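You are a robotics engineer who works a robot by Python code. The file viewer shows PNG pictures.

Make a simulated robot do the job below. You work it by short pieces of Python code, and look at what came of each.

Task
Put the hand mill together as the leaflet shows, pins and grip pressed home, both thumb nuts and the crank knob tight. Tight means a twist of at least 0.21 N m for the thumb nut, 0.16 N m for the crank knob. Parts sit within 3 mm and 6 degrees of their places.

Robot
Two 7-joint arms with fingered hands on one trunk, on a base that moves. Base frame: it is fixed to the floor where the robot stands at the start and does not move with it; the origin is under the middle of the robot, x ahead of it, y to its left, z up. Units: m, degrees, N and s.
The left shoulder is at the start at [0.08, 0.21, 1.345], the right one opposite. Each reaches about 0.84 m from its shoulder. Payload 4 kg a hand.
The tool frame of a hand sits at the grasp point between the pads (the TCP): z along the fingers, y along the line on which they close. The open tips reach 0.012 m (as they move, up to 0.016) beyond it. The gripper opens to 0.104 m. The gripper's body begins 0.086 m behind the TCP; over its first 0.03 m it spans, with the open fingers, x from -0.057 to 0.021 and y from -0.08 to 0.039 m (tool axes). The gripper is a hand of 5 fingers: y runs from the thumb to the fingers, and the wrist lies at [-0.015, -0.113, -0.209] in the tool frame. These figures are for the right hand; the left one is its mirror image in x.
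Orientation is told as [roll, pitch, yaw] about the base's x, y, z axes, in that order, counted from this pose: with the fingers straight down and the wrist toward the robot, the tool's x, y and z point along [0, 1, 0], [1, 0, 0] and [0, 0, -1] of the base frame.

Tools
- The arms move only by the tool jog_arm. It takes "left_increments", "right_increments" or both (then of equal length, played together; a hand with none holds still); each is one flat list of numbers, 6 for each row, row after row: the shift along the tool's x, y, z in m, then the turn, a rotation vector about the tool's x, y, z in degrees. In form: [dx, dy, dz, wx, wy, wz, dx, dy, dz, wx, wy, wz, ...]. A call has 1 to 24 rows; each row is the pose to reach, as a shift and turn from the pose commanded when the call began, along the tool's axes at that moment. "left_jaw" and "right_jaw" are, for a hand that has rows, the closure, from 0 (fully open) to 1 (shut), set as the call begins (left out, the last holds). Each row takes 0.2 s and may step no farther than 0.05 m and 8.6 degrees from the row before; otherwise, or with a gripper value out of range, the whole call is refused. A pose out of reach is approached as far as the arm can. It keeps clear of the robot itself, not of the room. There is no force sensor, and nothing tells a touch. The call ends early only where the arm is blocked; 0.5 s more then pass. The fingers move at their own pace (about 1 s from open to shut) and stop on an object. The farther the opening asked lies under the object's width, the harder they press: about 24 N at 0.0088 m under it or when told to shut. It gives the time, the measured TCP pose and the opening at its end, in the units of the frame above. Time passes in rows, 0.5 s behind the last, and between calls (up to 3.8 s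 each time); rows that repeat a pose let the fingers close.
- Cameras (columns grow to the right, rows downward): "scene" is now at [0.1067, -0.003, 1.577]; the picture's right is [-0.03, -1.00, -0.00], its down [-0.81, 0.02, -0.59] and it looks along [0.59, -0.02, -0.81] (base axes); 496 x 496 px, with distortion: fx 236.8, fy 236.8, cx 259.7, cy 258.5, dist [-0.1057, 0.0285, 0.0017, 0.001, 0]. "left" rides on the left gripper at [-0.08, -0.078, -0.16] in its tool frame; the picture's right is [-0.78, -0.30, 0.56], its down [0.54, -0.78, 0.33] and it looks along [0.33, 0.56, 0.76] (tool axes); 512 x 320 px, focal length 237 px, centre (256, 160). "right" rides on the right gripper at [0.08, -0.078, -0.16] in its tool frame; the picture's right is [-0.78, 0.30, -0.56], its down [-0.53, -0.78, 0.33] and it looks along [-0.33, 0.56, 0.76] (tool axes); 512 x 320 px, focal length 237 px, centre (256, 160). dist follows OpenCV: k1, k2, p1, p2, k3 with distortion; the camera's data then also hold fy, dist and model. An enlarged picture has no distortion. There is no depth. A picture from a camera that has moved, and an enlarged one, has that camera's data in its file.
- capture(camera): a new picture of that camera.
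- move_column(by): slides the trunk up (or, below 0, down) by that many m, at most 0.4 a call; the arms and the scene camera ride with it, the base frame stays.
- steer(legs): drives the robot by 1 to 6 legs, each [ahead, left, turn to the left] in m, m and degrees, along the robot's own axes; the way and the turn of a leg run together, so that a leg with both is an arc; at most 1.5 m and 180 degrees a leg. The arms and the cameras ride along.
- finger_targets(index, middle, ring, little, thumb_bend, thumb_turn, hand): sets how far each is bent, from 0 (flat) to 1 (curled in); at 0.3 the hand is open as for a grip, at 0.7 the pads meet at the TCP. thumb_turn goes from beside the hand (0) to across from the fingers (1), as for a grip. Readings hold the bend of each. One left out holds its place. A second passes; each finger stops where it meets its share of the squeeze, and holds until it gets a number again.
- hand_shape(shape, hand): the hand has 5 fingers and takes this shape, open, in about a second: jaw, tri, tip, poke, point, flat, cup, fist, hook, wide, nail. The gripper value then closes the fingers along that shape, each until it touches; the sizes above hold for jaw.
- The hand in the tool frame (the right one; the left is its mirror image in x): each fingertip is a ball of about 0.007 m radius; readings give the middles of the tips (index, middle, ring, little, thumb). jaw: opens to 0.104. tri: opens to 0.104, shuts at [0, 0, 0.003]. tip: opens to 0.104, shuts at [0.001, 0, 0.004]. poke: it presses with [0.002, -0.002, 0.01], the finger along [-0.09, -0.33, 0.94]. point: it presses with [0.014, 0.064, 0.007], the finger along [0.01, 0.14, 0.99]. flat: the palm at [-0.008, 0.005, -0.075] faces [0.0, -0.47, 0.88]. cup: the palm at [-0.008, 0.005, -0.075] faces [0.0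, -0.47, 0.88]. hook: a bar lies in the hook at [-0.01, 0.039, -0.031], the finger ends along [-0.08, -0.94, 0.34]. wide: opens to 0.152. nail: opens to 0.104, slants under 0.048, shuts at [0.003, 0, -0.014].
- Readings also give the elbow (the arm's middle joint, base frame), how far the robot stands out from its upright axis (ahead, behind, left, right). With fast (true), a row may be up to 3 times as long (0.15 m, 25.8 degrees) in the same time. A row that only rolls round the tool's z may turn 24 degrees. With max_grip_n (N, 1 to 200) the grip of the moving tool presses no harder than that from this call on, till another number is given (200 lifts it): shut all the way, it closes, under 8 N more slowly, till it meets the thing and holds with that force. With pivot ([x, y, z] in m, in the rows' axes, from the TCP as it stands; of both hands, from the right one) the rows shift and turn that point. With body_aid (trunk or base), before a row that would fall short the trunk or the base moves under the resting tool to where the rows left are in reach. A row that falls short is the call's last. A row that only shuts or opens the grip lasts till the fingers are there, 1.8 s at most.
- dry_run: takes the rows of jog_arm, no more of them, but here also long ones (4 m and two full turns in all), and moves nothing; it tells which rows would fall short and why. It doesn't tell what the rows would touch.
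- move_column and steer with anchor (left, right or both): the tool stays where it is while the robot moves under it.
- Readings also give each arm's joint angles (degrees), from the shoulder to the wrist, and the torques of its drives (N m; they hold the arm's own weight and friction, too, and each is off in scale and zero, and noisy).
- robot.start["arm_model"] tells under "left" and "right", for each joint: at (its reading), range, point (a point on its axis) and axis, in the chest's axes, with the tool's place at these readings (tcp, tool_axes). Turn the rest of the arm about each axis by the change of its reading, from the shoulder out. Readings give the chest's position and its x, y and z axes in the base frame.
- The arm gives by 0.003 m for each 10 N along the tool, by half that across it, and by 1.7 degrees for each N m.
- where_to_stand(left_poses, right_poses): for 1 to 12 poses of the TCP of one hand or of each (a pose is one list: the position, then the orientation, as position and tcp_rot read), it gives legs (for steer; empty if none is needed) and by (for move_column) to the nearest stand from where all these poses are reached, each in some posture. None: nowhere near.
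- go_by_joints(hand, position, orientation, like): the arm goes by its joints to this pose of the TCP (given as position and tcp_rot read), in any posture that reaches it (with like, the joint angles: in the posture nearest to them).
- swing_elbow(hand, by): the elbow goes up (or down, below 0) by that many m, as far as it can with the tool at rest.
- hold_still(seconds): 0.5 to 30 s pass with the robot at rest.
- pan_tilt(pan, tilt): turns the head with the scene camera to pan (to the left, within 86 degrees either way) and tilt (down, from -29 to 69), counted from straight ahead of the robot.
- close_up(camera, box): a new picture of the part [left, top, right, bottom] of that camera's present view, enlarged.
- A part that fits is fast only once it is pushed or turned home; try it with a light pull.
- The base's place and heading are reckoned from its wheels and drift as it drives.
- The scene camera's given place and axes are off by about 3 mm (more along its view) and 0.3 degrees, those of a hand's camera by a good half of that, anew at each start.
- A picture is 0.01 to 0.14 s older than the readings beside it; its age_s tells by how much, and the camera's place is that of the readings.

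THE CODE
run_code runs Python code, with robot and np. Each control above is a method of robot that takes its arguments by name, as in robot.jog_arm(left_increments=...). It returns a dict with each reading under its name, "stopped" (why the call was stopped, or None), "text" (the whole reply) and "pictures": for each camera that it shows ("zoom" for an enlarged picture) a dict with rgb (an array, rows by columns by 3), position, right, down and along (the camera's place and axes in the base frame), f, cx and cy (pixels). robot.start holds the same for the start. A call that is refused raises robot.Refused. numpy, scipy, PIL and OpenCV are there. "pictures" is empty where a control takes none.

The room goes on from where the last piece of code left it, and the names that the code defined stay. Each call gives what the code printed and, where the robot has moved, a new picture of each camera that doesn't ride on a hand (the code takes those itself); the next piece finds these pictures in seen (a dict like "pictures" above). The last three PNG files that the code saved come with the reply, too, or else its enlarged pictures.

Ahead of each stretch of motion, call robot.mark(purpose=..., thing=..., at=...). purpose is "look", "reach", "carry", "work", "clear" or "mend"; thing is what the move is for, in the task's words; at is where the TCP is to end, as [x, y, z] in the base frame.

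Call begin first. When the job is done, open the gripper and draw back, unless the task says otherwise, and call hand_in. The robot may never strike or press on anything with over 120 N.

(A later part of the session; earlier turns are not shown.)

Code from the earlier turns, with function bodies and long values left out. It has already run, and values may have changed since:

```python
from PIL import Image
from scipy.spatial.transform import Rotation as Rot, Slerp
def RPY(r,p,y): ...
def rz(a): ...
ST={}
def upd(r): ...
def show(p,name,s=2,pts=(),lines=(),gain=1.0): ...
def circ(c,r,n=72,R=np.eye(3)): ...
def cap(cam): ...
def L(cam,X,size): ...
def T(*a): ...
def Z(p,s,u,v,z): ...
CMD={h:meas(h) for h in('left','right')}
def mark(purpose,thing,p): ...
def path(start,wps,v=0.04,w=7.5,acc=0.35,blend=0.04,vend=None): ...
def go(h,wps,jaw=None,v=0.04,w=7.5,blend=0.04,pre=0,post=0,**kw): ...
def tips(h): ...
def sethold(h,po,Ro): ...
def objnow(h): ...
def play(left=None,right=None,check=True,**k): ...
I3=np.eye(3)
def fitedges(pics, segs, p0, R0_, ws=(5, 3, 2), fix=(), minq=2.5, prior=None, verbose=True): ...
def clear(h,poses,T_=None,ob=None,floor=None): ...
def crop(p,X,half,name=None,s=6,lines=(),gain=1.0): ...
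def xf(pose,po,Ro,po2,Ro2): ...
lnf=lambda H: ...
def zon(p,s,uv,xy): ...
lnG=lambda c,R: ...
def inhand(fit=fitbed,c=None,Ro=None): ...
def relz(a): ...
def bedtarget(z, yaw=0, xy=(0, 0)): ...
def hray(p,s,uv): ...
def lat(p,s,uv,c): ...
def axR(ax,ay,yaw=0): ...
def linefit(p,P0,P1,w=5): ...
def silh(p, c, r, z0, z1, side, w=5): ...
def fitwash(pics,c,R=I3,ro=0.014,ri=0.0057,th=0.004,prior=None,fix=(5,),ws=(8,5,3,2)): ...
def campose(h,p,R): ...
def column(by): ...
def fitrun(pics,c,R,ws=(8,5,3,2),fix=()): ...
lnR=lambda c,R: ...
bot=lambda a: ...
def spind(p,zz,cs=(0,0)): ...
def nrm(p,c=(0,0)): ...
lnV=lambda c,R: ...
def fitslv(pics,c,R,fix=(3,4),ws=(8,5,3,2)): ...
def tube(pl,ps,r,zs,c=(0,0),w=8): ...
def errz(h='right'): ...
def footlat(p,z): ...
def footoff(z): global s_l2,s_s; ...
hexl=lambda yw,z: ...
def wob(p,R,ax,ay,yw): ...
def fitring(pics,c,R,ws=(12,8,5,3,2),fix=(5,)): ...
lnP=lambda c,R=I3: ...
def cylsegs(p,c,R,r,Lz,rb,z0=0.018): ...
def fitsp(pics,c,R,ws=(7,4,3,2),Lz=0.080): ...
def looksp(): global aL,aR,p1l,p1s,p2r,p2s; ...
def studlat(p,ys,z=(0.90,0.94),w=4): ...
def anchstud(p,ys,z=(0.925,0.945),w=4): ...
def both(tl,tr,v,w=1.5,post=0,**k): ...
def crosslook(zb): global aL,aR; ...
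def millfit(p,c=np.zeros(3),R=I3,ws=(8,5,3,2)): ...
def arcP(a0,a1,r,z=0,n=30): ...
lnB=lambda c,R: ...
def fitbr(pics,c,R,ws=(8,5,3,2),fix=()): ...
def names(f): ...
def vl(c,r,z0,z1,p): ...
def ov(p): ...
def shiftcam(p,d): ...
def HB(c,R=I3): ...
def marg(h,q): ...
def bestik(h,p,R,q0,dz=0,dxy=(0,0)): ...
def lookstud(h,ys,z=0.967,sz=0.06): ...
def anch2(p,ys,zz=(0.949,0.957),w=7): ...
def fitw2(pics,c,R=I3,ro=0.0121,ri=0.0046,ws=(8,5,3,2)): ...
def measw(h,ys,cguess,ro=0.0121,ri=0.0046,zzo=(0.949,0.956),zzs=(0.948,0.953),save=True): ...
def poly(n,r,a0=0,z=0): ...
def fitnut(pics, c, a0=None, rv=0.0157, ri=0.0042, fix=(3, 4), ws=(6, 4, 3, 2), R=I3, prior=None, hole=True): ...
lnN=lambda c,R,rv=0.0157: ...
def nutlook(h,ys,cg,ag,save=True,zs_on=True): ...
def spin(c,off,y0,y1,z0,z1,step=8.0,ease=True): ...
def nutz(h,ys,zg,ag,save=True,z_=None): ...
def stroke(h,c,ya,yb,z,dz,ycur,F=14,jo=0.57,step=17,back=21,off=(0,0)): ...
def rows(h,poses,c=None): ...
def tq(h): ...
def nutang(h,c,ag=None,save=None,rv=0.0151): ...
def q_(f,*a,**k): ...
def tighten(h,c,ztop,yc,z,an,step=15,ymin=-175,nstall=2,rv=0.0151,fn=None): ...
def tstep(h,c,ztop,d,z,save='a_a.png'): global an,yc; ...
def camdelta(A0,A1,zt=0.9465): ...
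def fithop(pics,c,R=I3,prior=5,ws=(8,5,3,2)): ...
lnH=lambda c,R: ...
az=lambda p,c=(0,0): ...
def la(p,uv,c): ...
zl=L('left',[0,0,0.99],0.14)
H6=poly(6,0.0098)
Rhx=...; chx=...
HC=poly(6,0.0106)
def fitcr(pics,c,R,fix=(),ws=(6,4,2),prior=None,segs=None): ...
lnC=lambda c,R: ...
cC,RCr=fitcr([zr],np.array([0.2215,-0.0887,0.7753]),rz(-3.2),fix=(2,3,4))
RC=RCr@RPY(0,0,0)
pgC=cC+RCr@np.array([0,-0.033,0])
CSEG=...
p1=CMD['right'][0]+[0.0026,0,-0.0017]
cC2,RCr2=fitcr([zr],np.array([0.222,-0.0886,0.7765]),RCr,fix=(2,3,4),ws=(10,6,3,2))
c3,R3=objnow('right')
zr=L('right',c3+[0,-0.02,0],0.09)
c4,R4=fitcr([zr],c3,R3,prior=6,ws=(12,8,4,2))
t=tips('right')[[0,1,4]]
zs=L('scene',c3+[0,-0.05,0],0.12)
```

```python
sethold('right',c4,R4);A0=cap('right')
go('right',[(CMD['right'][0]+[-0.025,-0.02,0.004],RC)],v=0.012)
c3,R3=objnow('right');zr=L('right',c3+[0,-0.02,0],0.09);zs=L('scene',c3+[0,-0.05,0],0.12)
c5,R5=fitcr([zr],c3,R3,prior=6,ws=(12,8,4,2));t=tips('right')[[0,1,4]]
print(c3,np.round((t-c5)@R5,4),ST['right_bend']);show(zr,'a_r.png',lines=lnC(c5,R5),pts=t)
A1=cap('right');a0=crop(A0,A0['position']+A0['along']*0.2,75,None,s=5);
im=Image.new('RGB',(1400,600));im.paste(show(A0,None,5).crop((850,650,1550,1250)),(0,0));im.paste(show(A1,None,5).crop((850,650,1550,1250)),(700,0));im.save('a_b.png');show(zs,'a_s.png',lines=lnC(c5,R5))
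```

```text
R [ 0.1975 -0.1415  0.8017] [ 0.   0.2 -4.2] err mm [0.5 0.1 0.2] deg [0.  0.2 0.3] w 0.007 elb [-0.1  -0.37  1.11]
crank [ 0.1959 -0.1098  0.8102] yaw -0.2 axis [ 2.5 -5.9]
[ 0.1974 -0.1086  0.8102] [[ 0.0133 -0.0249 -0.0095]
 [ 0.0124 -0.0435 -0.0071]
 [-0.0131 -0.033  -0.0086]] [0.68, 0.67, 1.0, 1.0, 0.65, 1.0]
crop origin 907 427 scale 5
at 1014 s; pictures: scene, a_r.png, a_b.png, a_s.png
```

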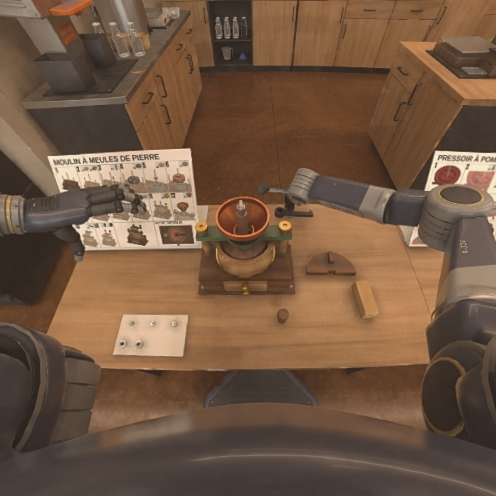

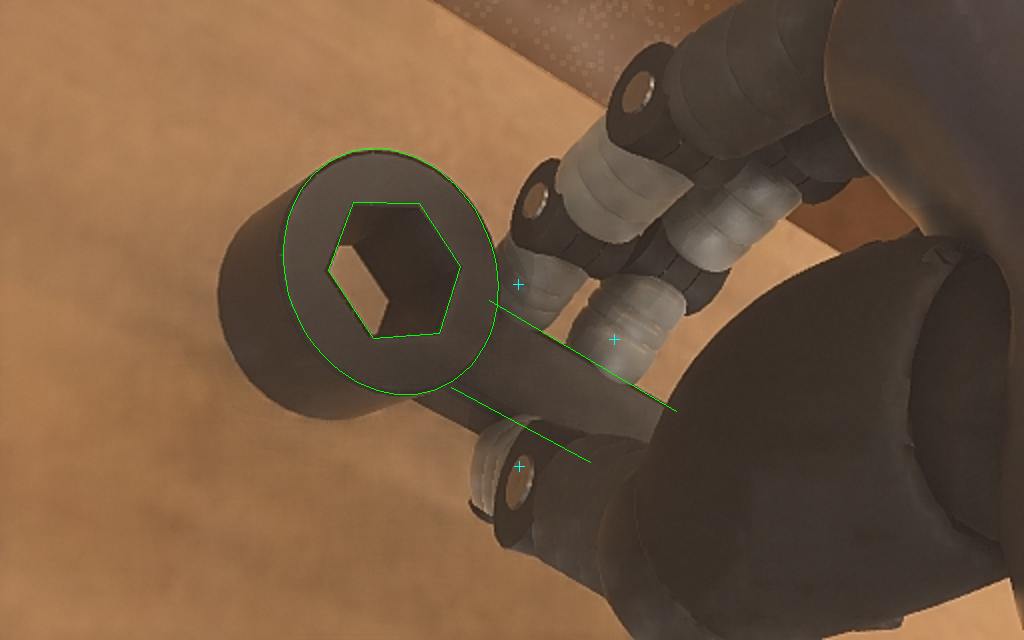

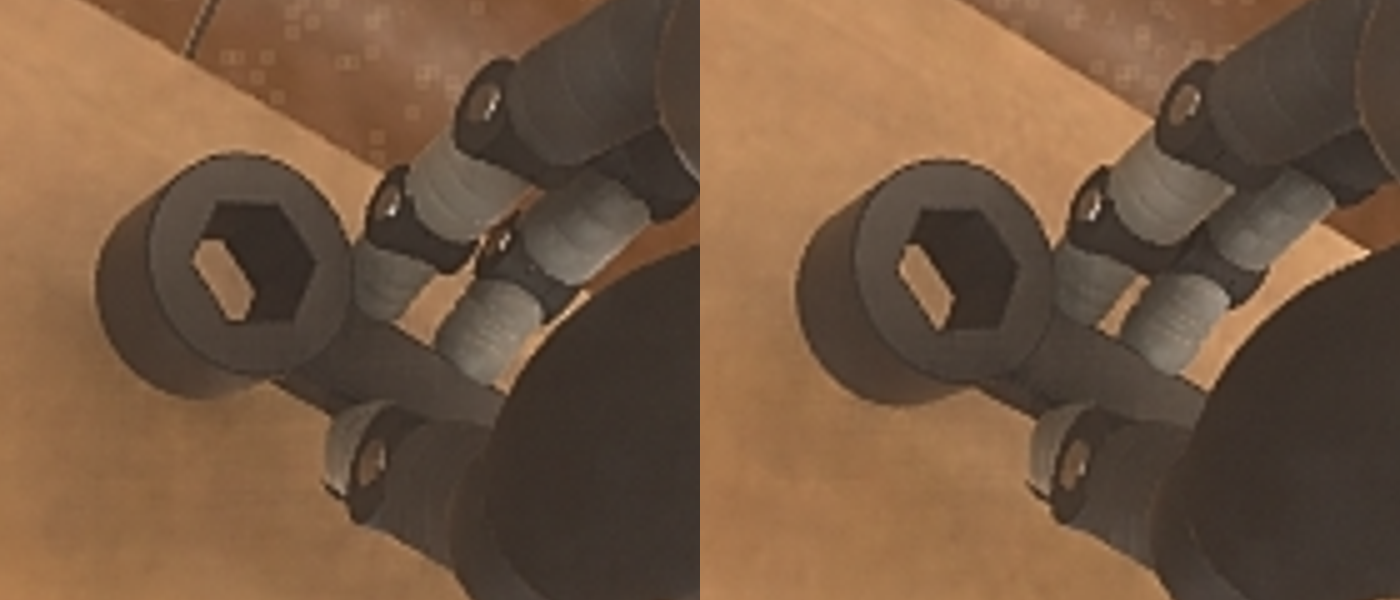

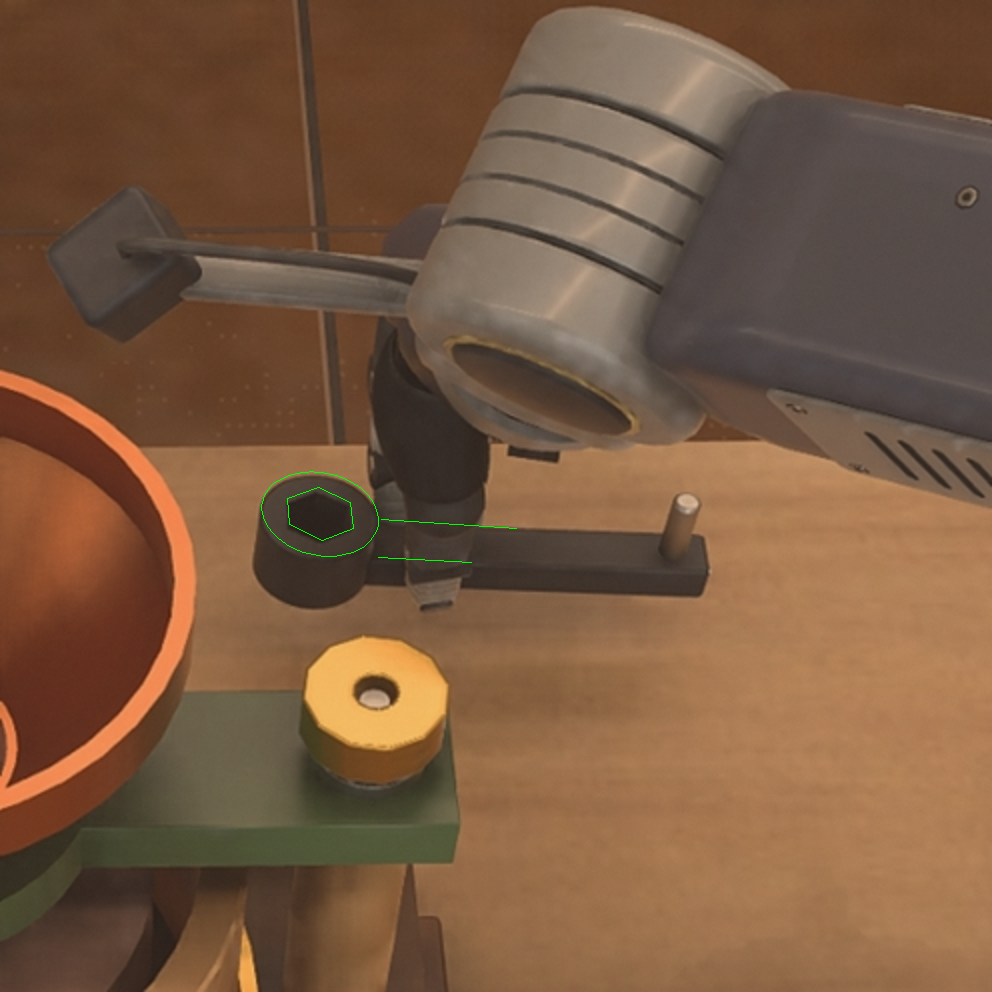

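```python
p0=CMD['right'][0];mark('mend','crank',[p0[0],p0[1],0.773])
go('right',[([p0[0],p0[1],0.7738],RC)],v=0.014)
play(right=[CMD['right']]+path(CMD['right'],[([p0[0],p0[1],0.792],RC)],0.012),rj=0.68)
upd(robot.hand_shape(shape='tip',hand='right'))
zr=L('right',[0.196,-0.125,0.772],0.1);zs=L('scene',[0.196,-0.16,0.77],0.12)
c6,R6=fitcr([zr],np.array([0.1965,-0.1095,0.7765]),rz(0),fix=(2,3,4),ws=(14,8,4,2));show(zr,'a_r.png',lines=lnC(c6,R6));show(zs,'a_s.png',lines=lnC(c6,R6))
```

```text
R [ 0.1971 -0.1419  0.7741] [ 0.   0.3 -4.2] err mm [ 0.1 -0.3  0.3] deg [0.  0.3 0.3] w 0.007 elb [-0.1  -0.36  1.09]
R [ 0.1971 -0.143   0.7925] [ 0.   0.3 -4.2] err mm [ 0.1 -1.4  0.5] deg [0.  0.3 0.3] w 0.0323 elb [-0.1  -0.36  1.11]
crank [ 0.1961 -0.1085  0.7765] yaw -3.3 axis [0. 0.]
at 1020 s; pictures: scene, a_r.png, a_s.png
```

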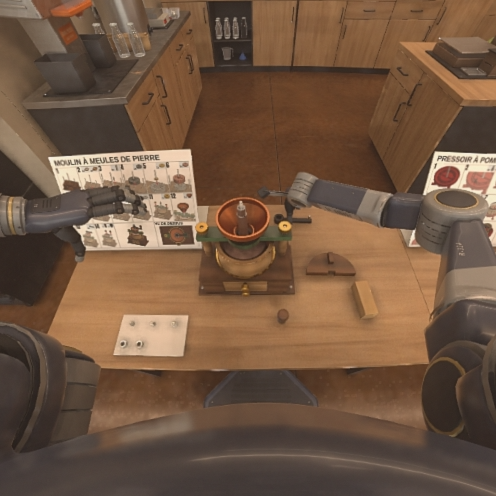

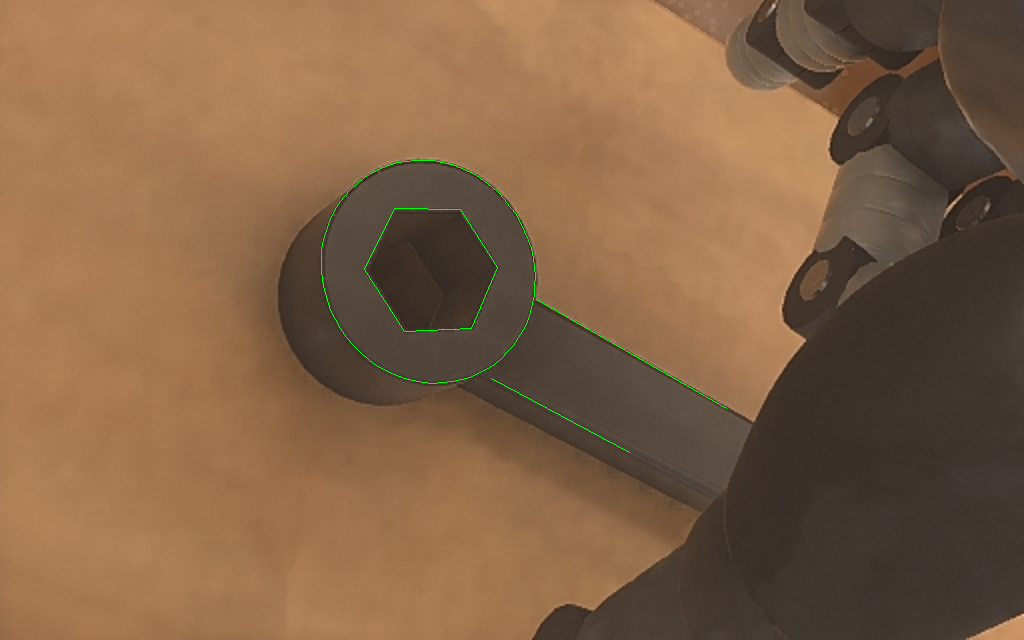

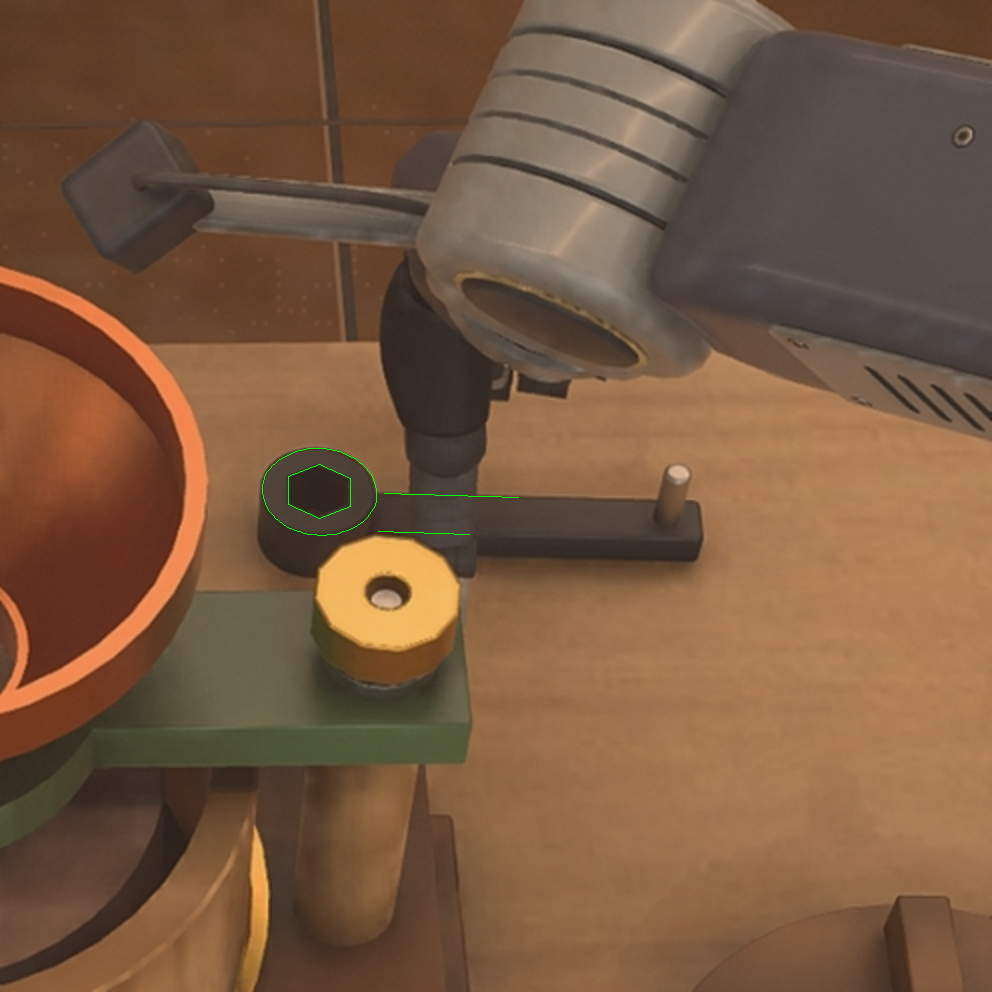

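```python
E=np.array([Z(zs,2,u,v,0.7685) for u,v in[(701,501),(702,540),(667,520)]]);print(np.round((E-c6)@R6,4),np.round(zon(zs,2,(678,472),E[2,:2])-c6,4))
RC=R6@RPY(0,0,0);pg=c6+R6@np.array([0.0003,-0.0375,0]);pg[2]=0.7700
mark('reach','crank',pg)
play(right=[(CMD['right'][0],RC)]+path((CMD['right'][0],RC),[(pg+[0,0,0.012],RC),(pg,RC)],0.008,blend=0.004),rj=0.7)
zr=L('right',[0.196,-0.125,0.772],0.09);c7,R7=fitcr([zr],c6,R6,fix=(2,3,4));t=tips('right')[[0,4]];print(np.round((t-c7)@R7,4),t[:,2])
show(zr,'a_r.png',lines=lnC(c7,R7),pts=t)
```

```text
[[ 0.0084 -0.1143 -0.008 ]
 [-0.0068 -0.1135 -0.008 ]
 [ 0.0005 -0.1037 -0.008 ]] [-0.0053 -0.1031  0.0128]
R [ 0.1938 -0.1452  0.7727] [-0.1  0.3 -3.2] err mm [-0.4  0.8  2.7] deg [-0.1  0.3  0.1] w 0.0312 elb [-0.11 -0.36  1.09]
crank [ 0.1957 -0.1086  0.7765] yaw -3.0 axis [0. 0.]
[[ 0.0199 -0.0356 -0.0064]
 [-0.0217 -0.0366 -0.0062]] [0.7701 0.7703]
at 1022 s; pictures: scene, a_r.png
```

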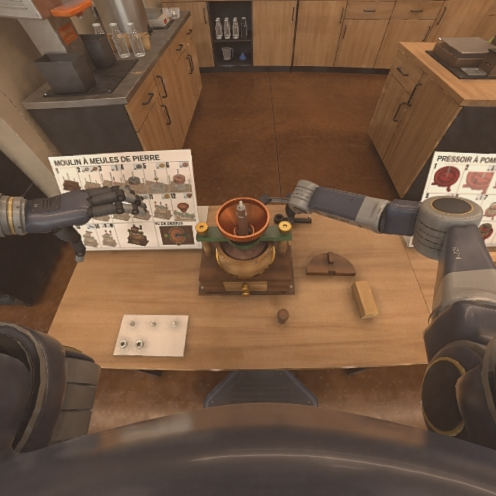

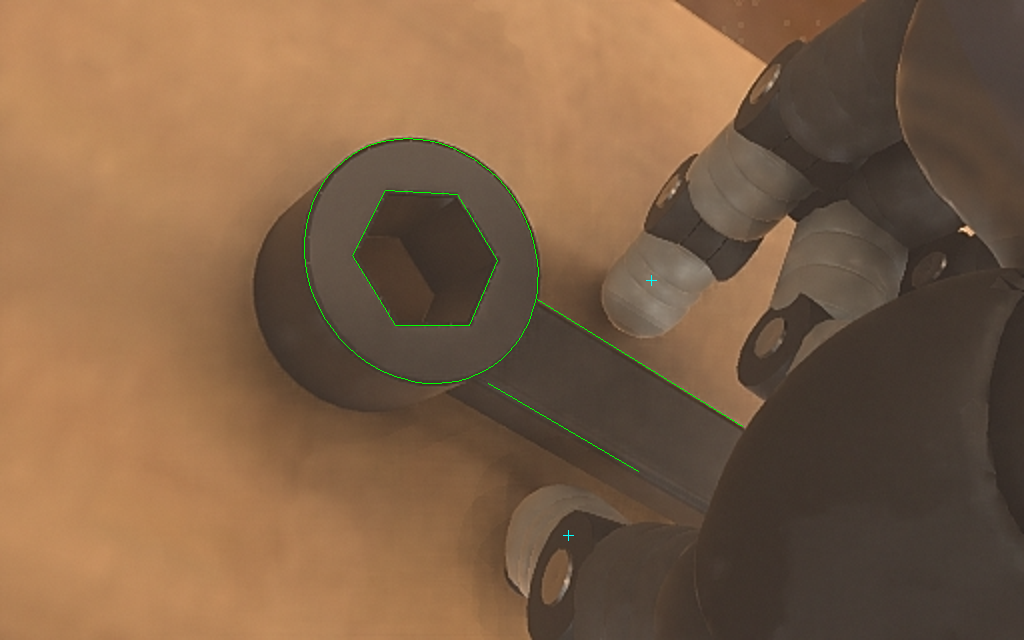

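```python
p1=CMD['right'][0]+[0.0007,-0.0007,-0.0003]
play(right=[(p1,RC)]*3,rj=1.0,max_grip_n=16)
zr=L('right',[0.196,-0.125,0.772],0.09);c7,R7=fitcr([zr],c7,R7,fix=(2,3,4));t=tips('right')[[0,4]];print(np.round((t-c7)@R7,4),t[:,2]);sethold('right',c7,R7);A0=cap('right')
mark('carry','crank',[0,-0.037,1.02])
go('right',[(CMD['right'][0]+[0,0,0.028],RC)],v=0.012)
c3,R3=objnow('right');zr=L('right',c3+[0,-0.02,0],0.09);c4,R4=fitcr([zr],c3,R3,prior=6,ws=(12,8,4,2));t=tips('right')[[0,4]]
print(c3,np.round((t-c4)@R4,4),ST['right_bend']);show(zr,'a_r.png',lines=lnC(c4,R4),pts=t)
A1=cap('right');im=Image.new('RGB',(1400,600));im.paste(show(A0,None,5).crop((850,650,1550,1250)),(0,0));im.paste(show(A1,None,5).crop((850,650,1550,1250)),(700,0));im.save('a_b.png')
zs=L('scene',c3+[0,-0.05,0],0.12);show(zs,'a_s.png',lines=lnC(c4,R4))
```

```text
R [ 0.1962 -0.1474  0.7719] [-0.2  0.  -3.4] err mm [ 1.3 -0.7  2.2] deg [-0.2  0.  -0.1] w 0.0128 elb [-0.11 -0.36  1.09]
crank [ 0.1949 -0.1083  0.7765] yaw -3.2 axis [0. 0.]
[[ 0.0166 -0.0375 -0.0095]
 [-0.0142 -0.0392 -0.0078]] [0.767  0.7687]
R [ 0.1937 -0.1473  0.7991] [-0.2  0.3 -3.3] err mm [-1.2 -0.6  1.4] deg [-0.2  0.3  0. ] w 0.0071 elb [-0.11 -0.37  1.11]
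crank [ 0.1797 -0.098   0.8344] yaw 2.1 axis [19.   1.5]
[ 0.1923 -0.1082  0.8037] [[ 0.0335 -0.0466 -0.0324]
 [ 0.01   -0.0487 -0.0373]] [0.68, 1.0, 1.0, 1.0, 0.63, 1.0]
at 1025 s; pictures: scene, a_r.png, a_b.png, a_s.png
```

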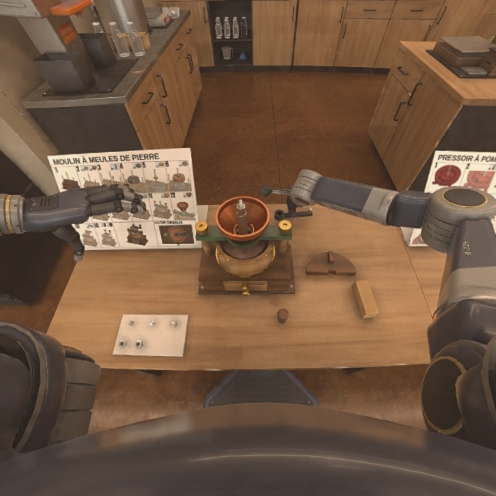

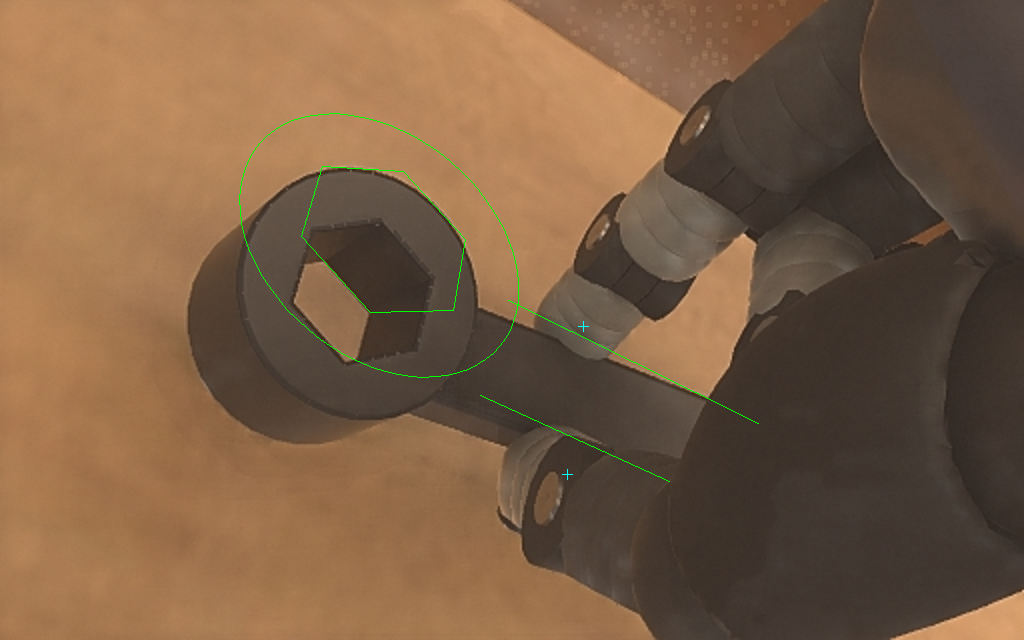

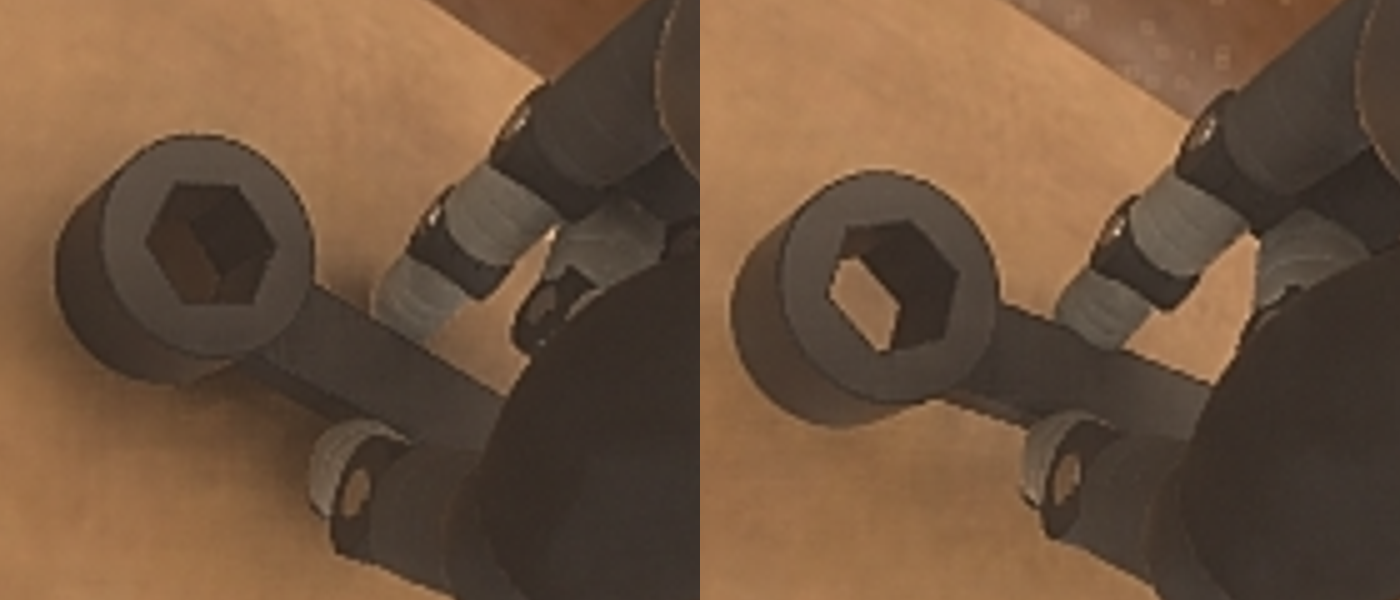

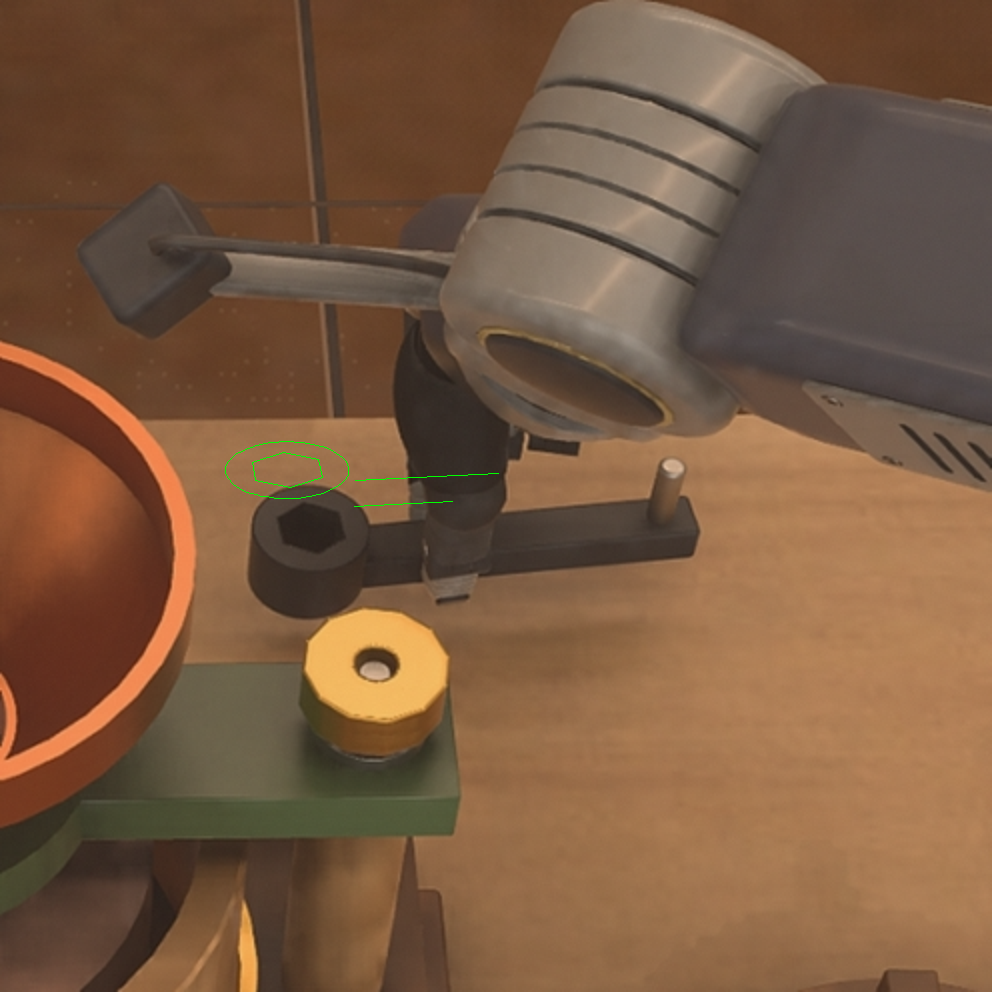

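```python
cg=T((zr,2,360,291),(zs,2,311,525));print(cg)
CSS=[circ([0,0,0],0.0169,72)]+[[HC[i],HC[i+1]] for i in range(6)]+[[[0.0078,-0.062,-0.0082],[0.0078,-0.098,-0.0082]],[[-0.0078,-0.06,-0.0162],[-0.0078,-0.112,-0.0162]],circ([0,-0.1037,0.0125],0.003,30)]
c4,R4=fitcr([zr,zs],cg[0],rz(8),prior=10,ws=(10,6,4,2),segs=[CSEG,CSS]);t=tips('right')[[0,4]];print(np.round((t-c4)@R4,4))
lnS=lambda c,R:[c+np.array(S)@R.T for S in CSS]
show(zr,'a_r.png',lines=lnC(c4,R4),pts=t);show(zs,'a_s.png',lines=lnS(c4,R4))
```

```text
(array([ 0.1851, -0.1063,  0.8059]), [0.0007, 0.0007])
crank [ 0.1862 -0.1068  0.8044] yaw 6.9 axis [ 2.7 -1.7]
[[ 0.0117 -0.0397 -0.0091]
 [-0.0123 -0.0396 -0.0069]]
at 1025 s; pictures: a_r.png, a_s.png
```

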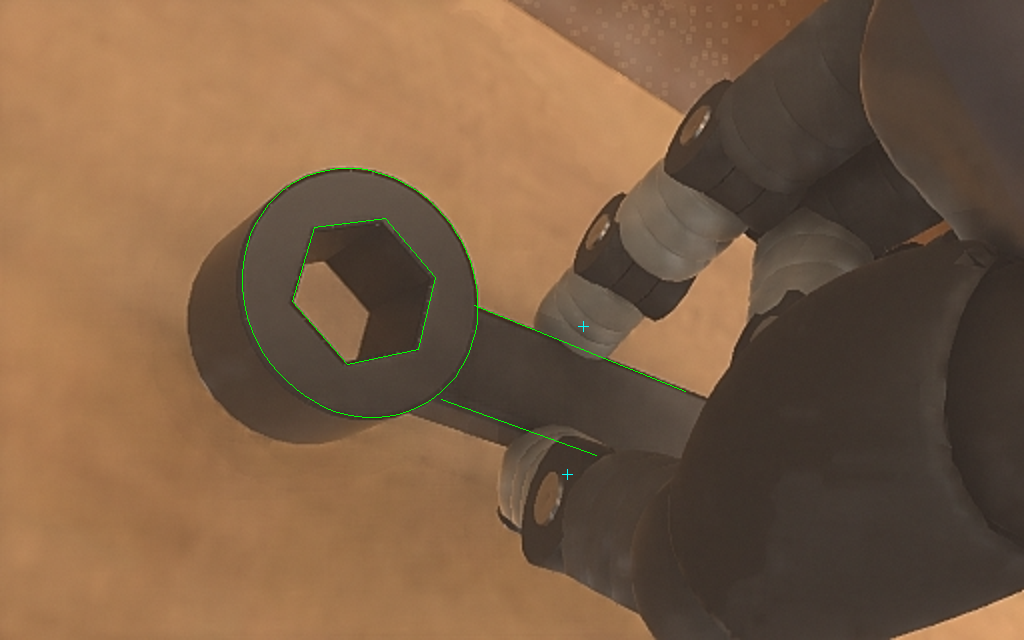

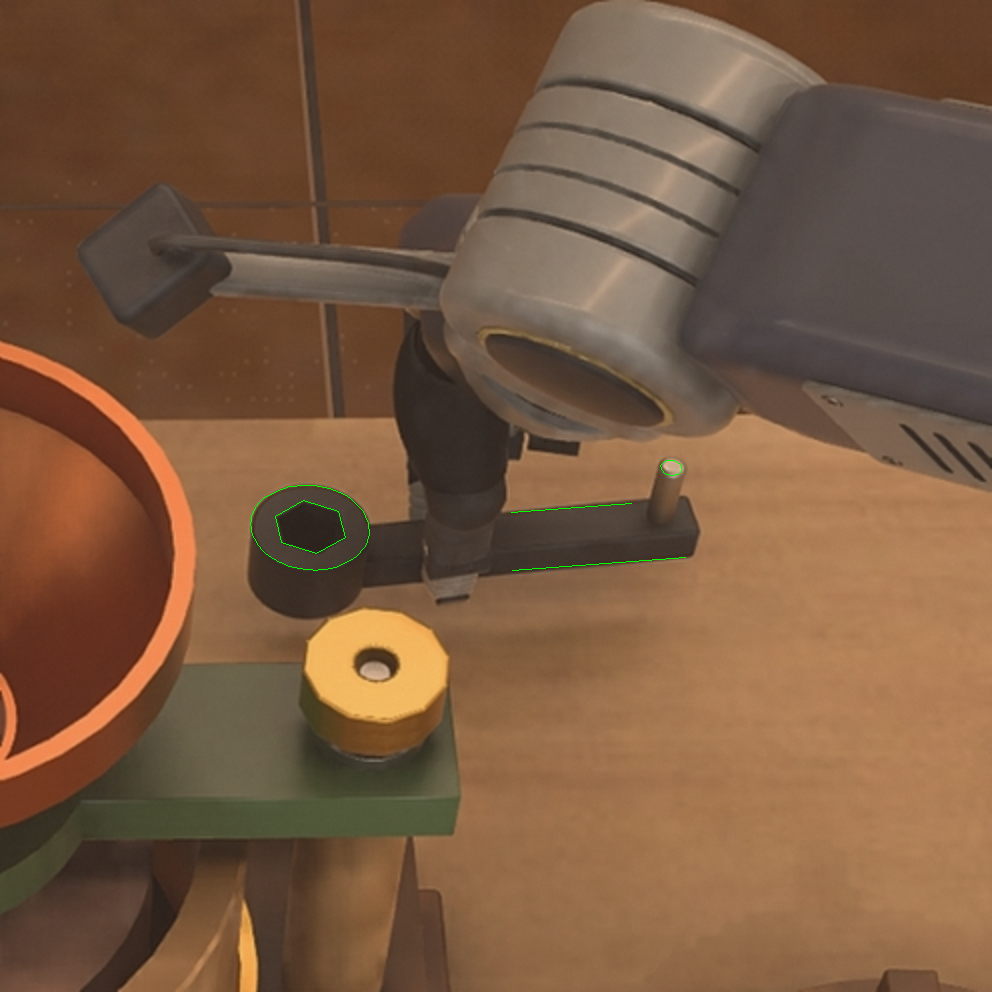

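```python
sethold('right',c4,R4);cur=CMD['right'];A0=cap('right')
def HCr(c,R=I3): return xf(cur,c4,R4,c,R)
w=HCr([0.185,-0.115,0.845],rz(-1))
go('right',[w],v=0.018,w=3)
c3,R3=objnow('right');zr=L('right',c3+[0,-0.02,0],0.09);zs=L('scene',c3+[0,-0.05,0],0.12)
c5,R5=fitcr([zr,zs],c3,R3,prior=10,ws=(8,5,3,2),segs=[CSEG,CSS]);t=tips('right')[[0,4]];print(c3,np.round((t-c5)@R5,4))
A1=cap('right');im=Image.new('RGB',(1400,600));im.paste(show(A0,None,5).crop((850,650,1550,1250)),(0,0));im.paste(show(A1,None,5).crop((850,650,1550,1250)),(700,0));im.save('a_b.png')
```

```text
R [ 0.1883 -0.1564  0.8408] [ -1.4  -2.5 -11. ] err mm [-0.1 -0.5  0.9] deg [0.2 0.3 0.2] w 0.0072 elb [-0.11 -0.37  1.13]
crank [ 0.1863 -0.1145  0.849 ] yaw -4.3 axis [ 1.8 -2.9]
[ 0.1861 -0.1152  0.8448] [[ 0.0143 -0.0401 -0.0111]
 [-0.0108 -0.0397 -0.0106]]
at 1026 s; pictures: scene, a_b.png
```

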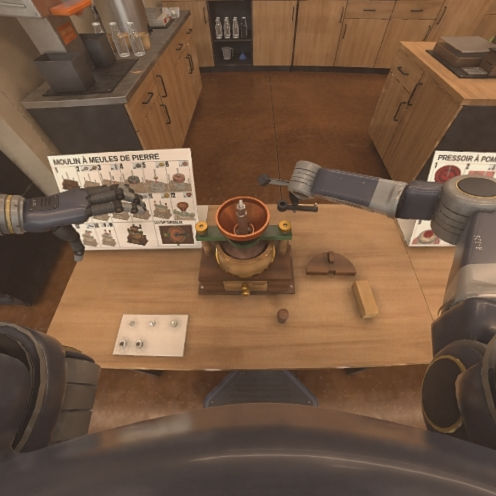

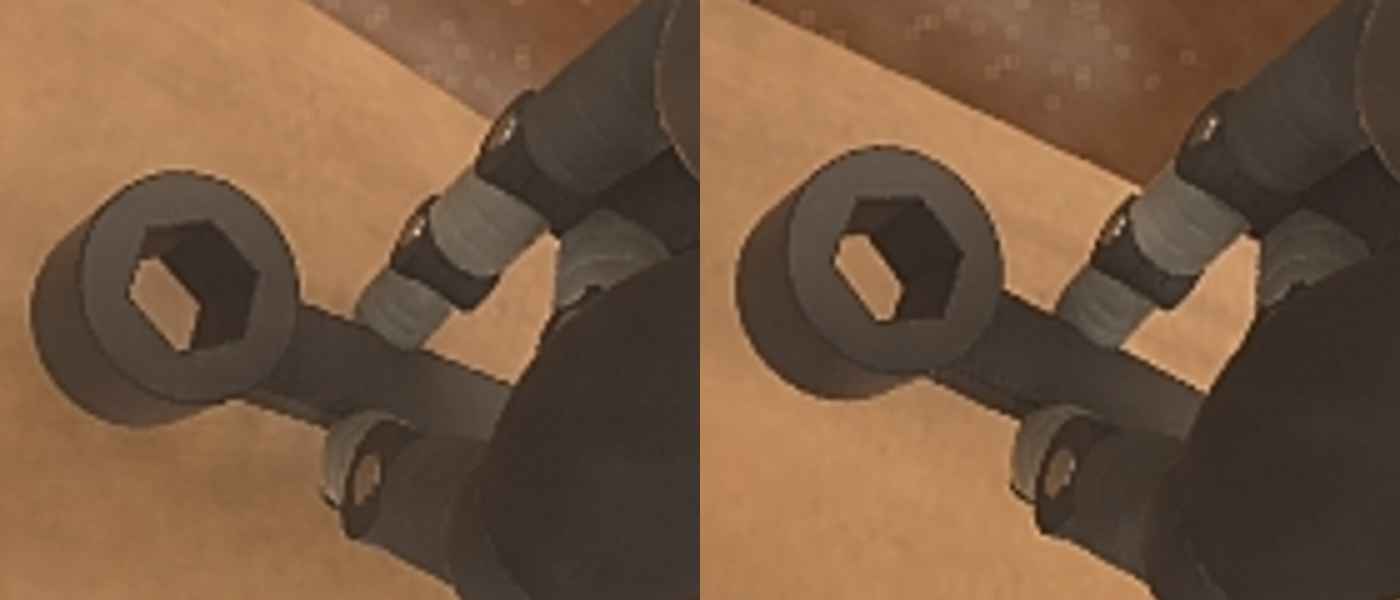

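```python
sethold('right',c5,R5);cur=CMD['right'];cc,Rcc=c5,R5;A0=cap('right')
def HCr(c,R=I3): return xf(cur,cc,Rcc,c,R)
ws_=[HCr([0.16,-0.10,0.99],rz(-2)),HCr([0.05,-0.035,1.075],rz(-1)),HCr([0,0,1.072],rz(-1))]
ps_=path(CMD['right'],ws_,0.033,4,blend=0.05);print(clear('right',ps_),len(ps_))
play(right=ps_)
def seecr(c3,R3,ws=(10,6,3,2),pics='rl'):
    zr=L('right',c3+[0,-0.012,-0.01],0.075);zl=L('left',c3+[0,-0.02,-0.018],0.08);zs=L('scene',c3+[0,-0.04,-0.01],0.12)
    return zr,zl,zs
c3,R3=objnow('right');zr,zl,zs=seecr(c3,R3);print(c3)
show(zr,'a_r.png',lines=lnC(c3,R3));show(zl,'a_l.png',lines=lnS(c3,R3));show(zs,'a_s.png',lines=lnS(c3,R3))
```

```text
{'spindle': (0.0314, 'thumb', 13), 'studL': (0.1574, 'thumb', 13), 'studR': (0.0749, 'wrist', 0), 'sleeve': (0.0377, 'thumb', 13), 'hopper': (0.0171, 'thumb', 13)} 14
R [ 0.006  -0.0417  1.067 ] [-4.  -4.9 -7.9] err mm [ 1.3 -0.1  1.9] deg [ 0.   0.2 -0.1] w 0.0066 elb [-0.11 -0.33  1.27]
[0.0016 0.0005 1.0729]
at 1030 s; pictures: scene, a_r.png, a_l.png, a_s.png
```

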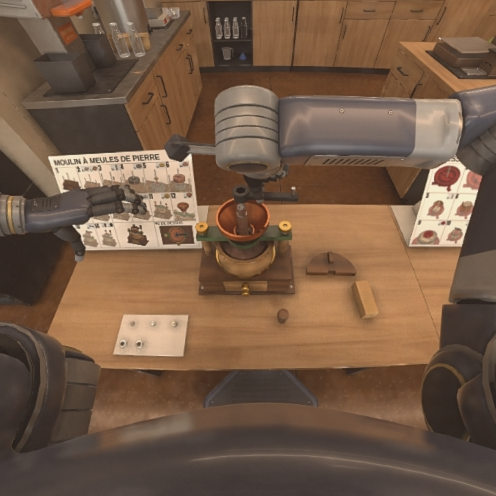

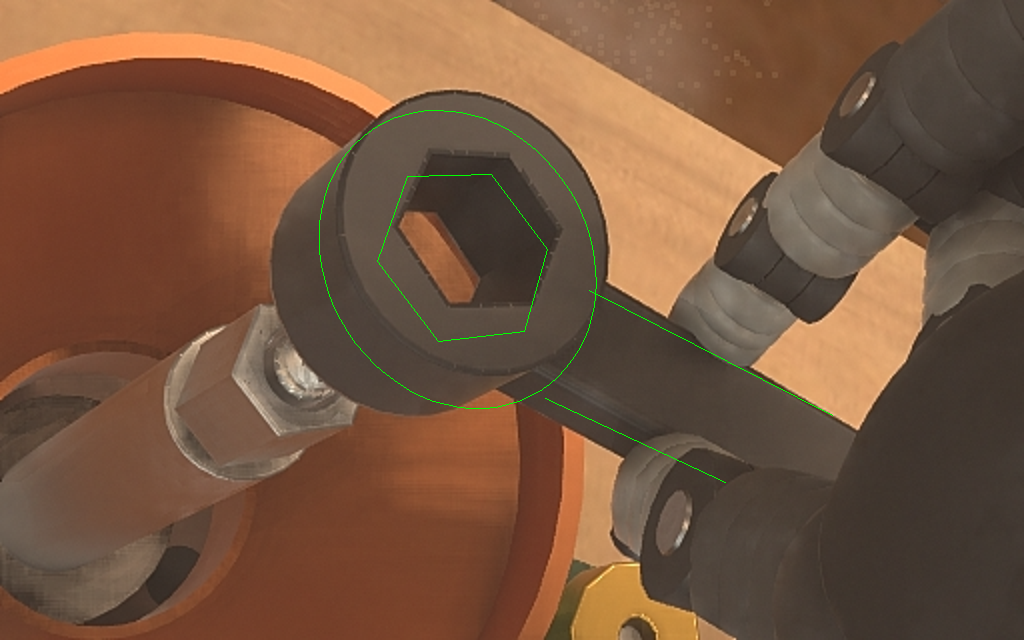

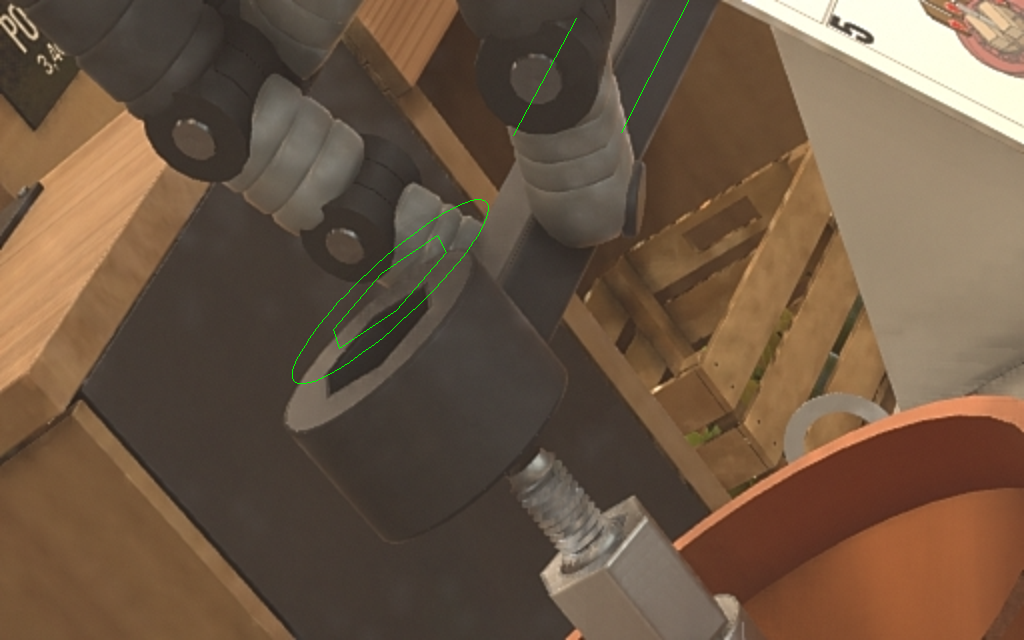

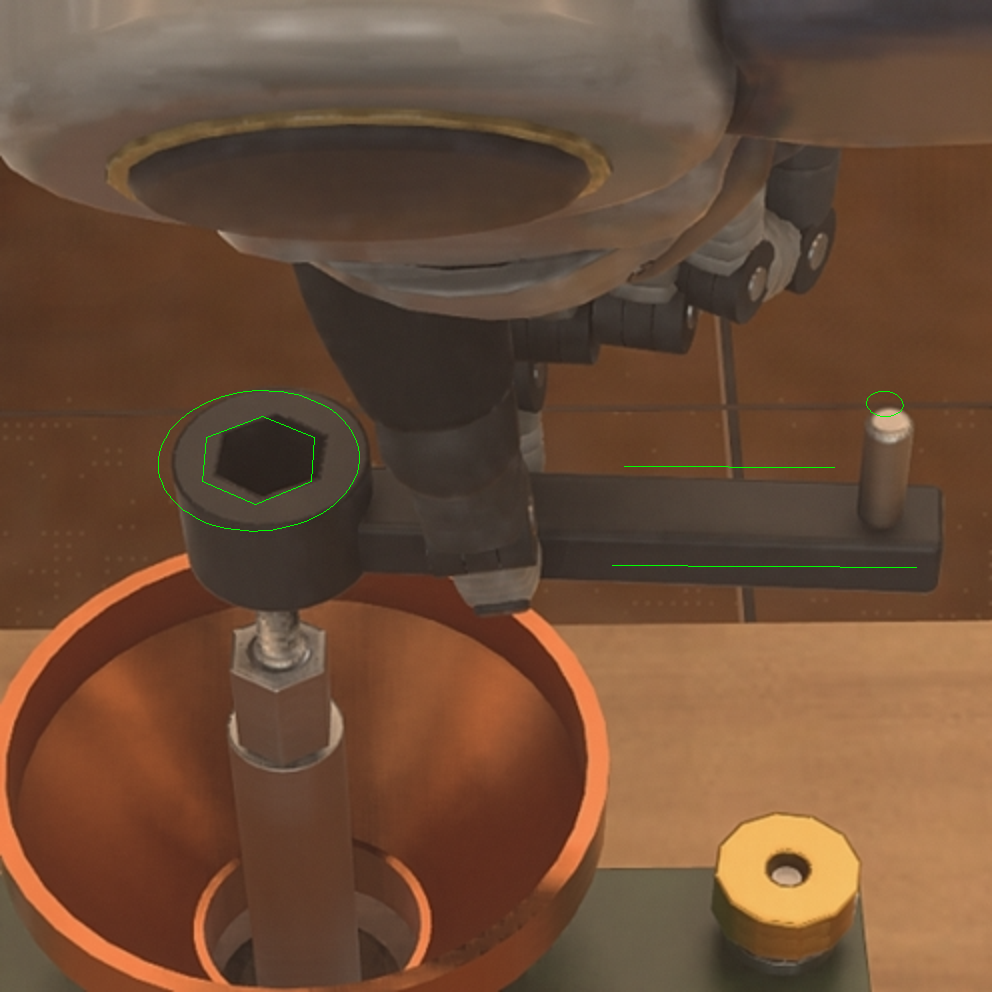

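```python
cg=T((zr,2,477,229),(zl,2,379,337),(zs,2,271,457));print(cg)
top=[circ([0,0,0],0.0169,72)]+[[HC[i],HC[i+1]] for i in range(6)]
def segsC(p,c,R,HH):
    v=R.T@(p['position']-c);a=np.degrees(np.arctan2(v[1],v[0]));S=list(top)+[arcP(a-75,a+75,0.0171,-HH,40)]
    for s in(1,-1):
        b=np.radians(a+s*87);q=0.0171*np.array([np.cos(b),np.sin(b),0])
        if np.sin(b)>-0.6: S.append([q+[0,0,-0.002],q+[0,0,-HH+0.002]])
    return S
for HH in(0.016,0.018,0.02):
    c5,R5=cg[0],rz(-4)
    for it in range(2): c5,R5=fitedges([zr,zl,zs],[segsC(p,c5,R5,HH) for p in(zr,zl,zs)],c5,R5,ws=(8,5,3) if it==0 else (3,2),minq=2.5,verbose=it==1)
HH=0.018
c5,R5=fitedges([zr,zl,zs],[segsC(p,c5,R5,HH) for p in(zr,zl,zs)],c5,R5,ws=(5,3,2),minq=2.5)
def lnK(p,c,R): return [c+np.array(S)@R.T for S in segsC(p,c,R,HH)]+[chx+H6@Rhx.T,circ([0,0,1.045],0.003)]
show(zr,'a_r.png',lines=lnK(zr,c5,R5));show(zl,'a_l.png',lines=lnK(zl,c5,R5));show(zs,'a_s.png',lines=lnK(zs,c5,R5)+lnS(c5,R5))
```

```text
(array([ 0.0078, -0.0013,  1.0682]), [0.0006, 0.0005, 0.0004])
fit [ 0.0085 -0.0021  1.0681] [-3.01  0.32 -9.86] med 0.9 754
fit [ 0.008  -0.0016  1.0683] [ -3.21   0.51 -11.07] med 0.91 785
fit [ 0.0085 -0.0019  1.0682] [-3.07  0.41 -9.35] med 0.86 846
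fit [ 0.008  -0.0016  1.0683] [ -3.26   0.56 -11.65] med 1.0 788
at 1030 s; pictures: a_r.png, a_l.png, a_s.png
```

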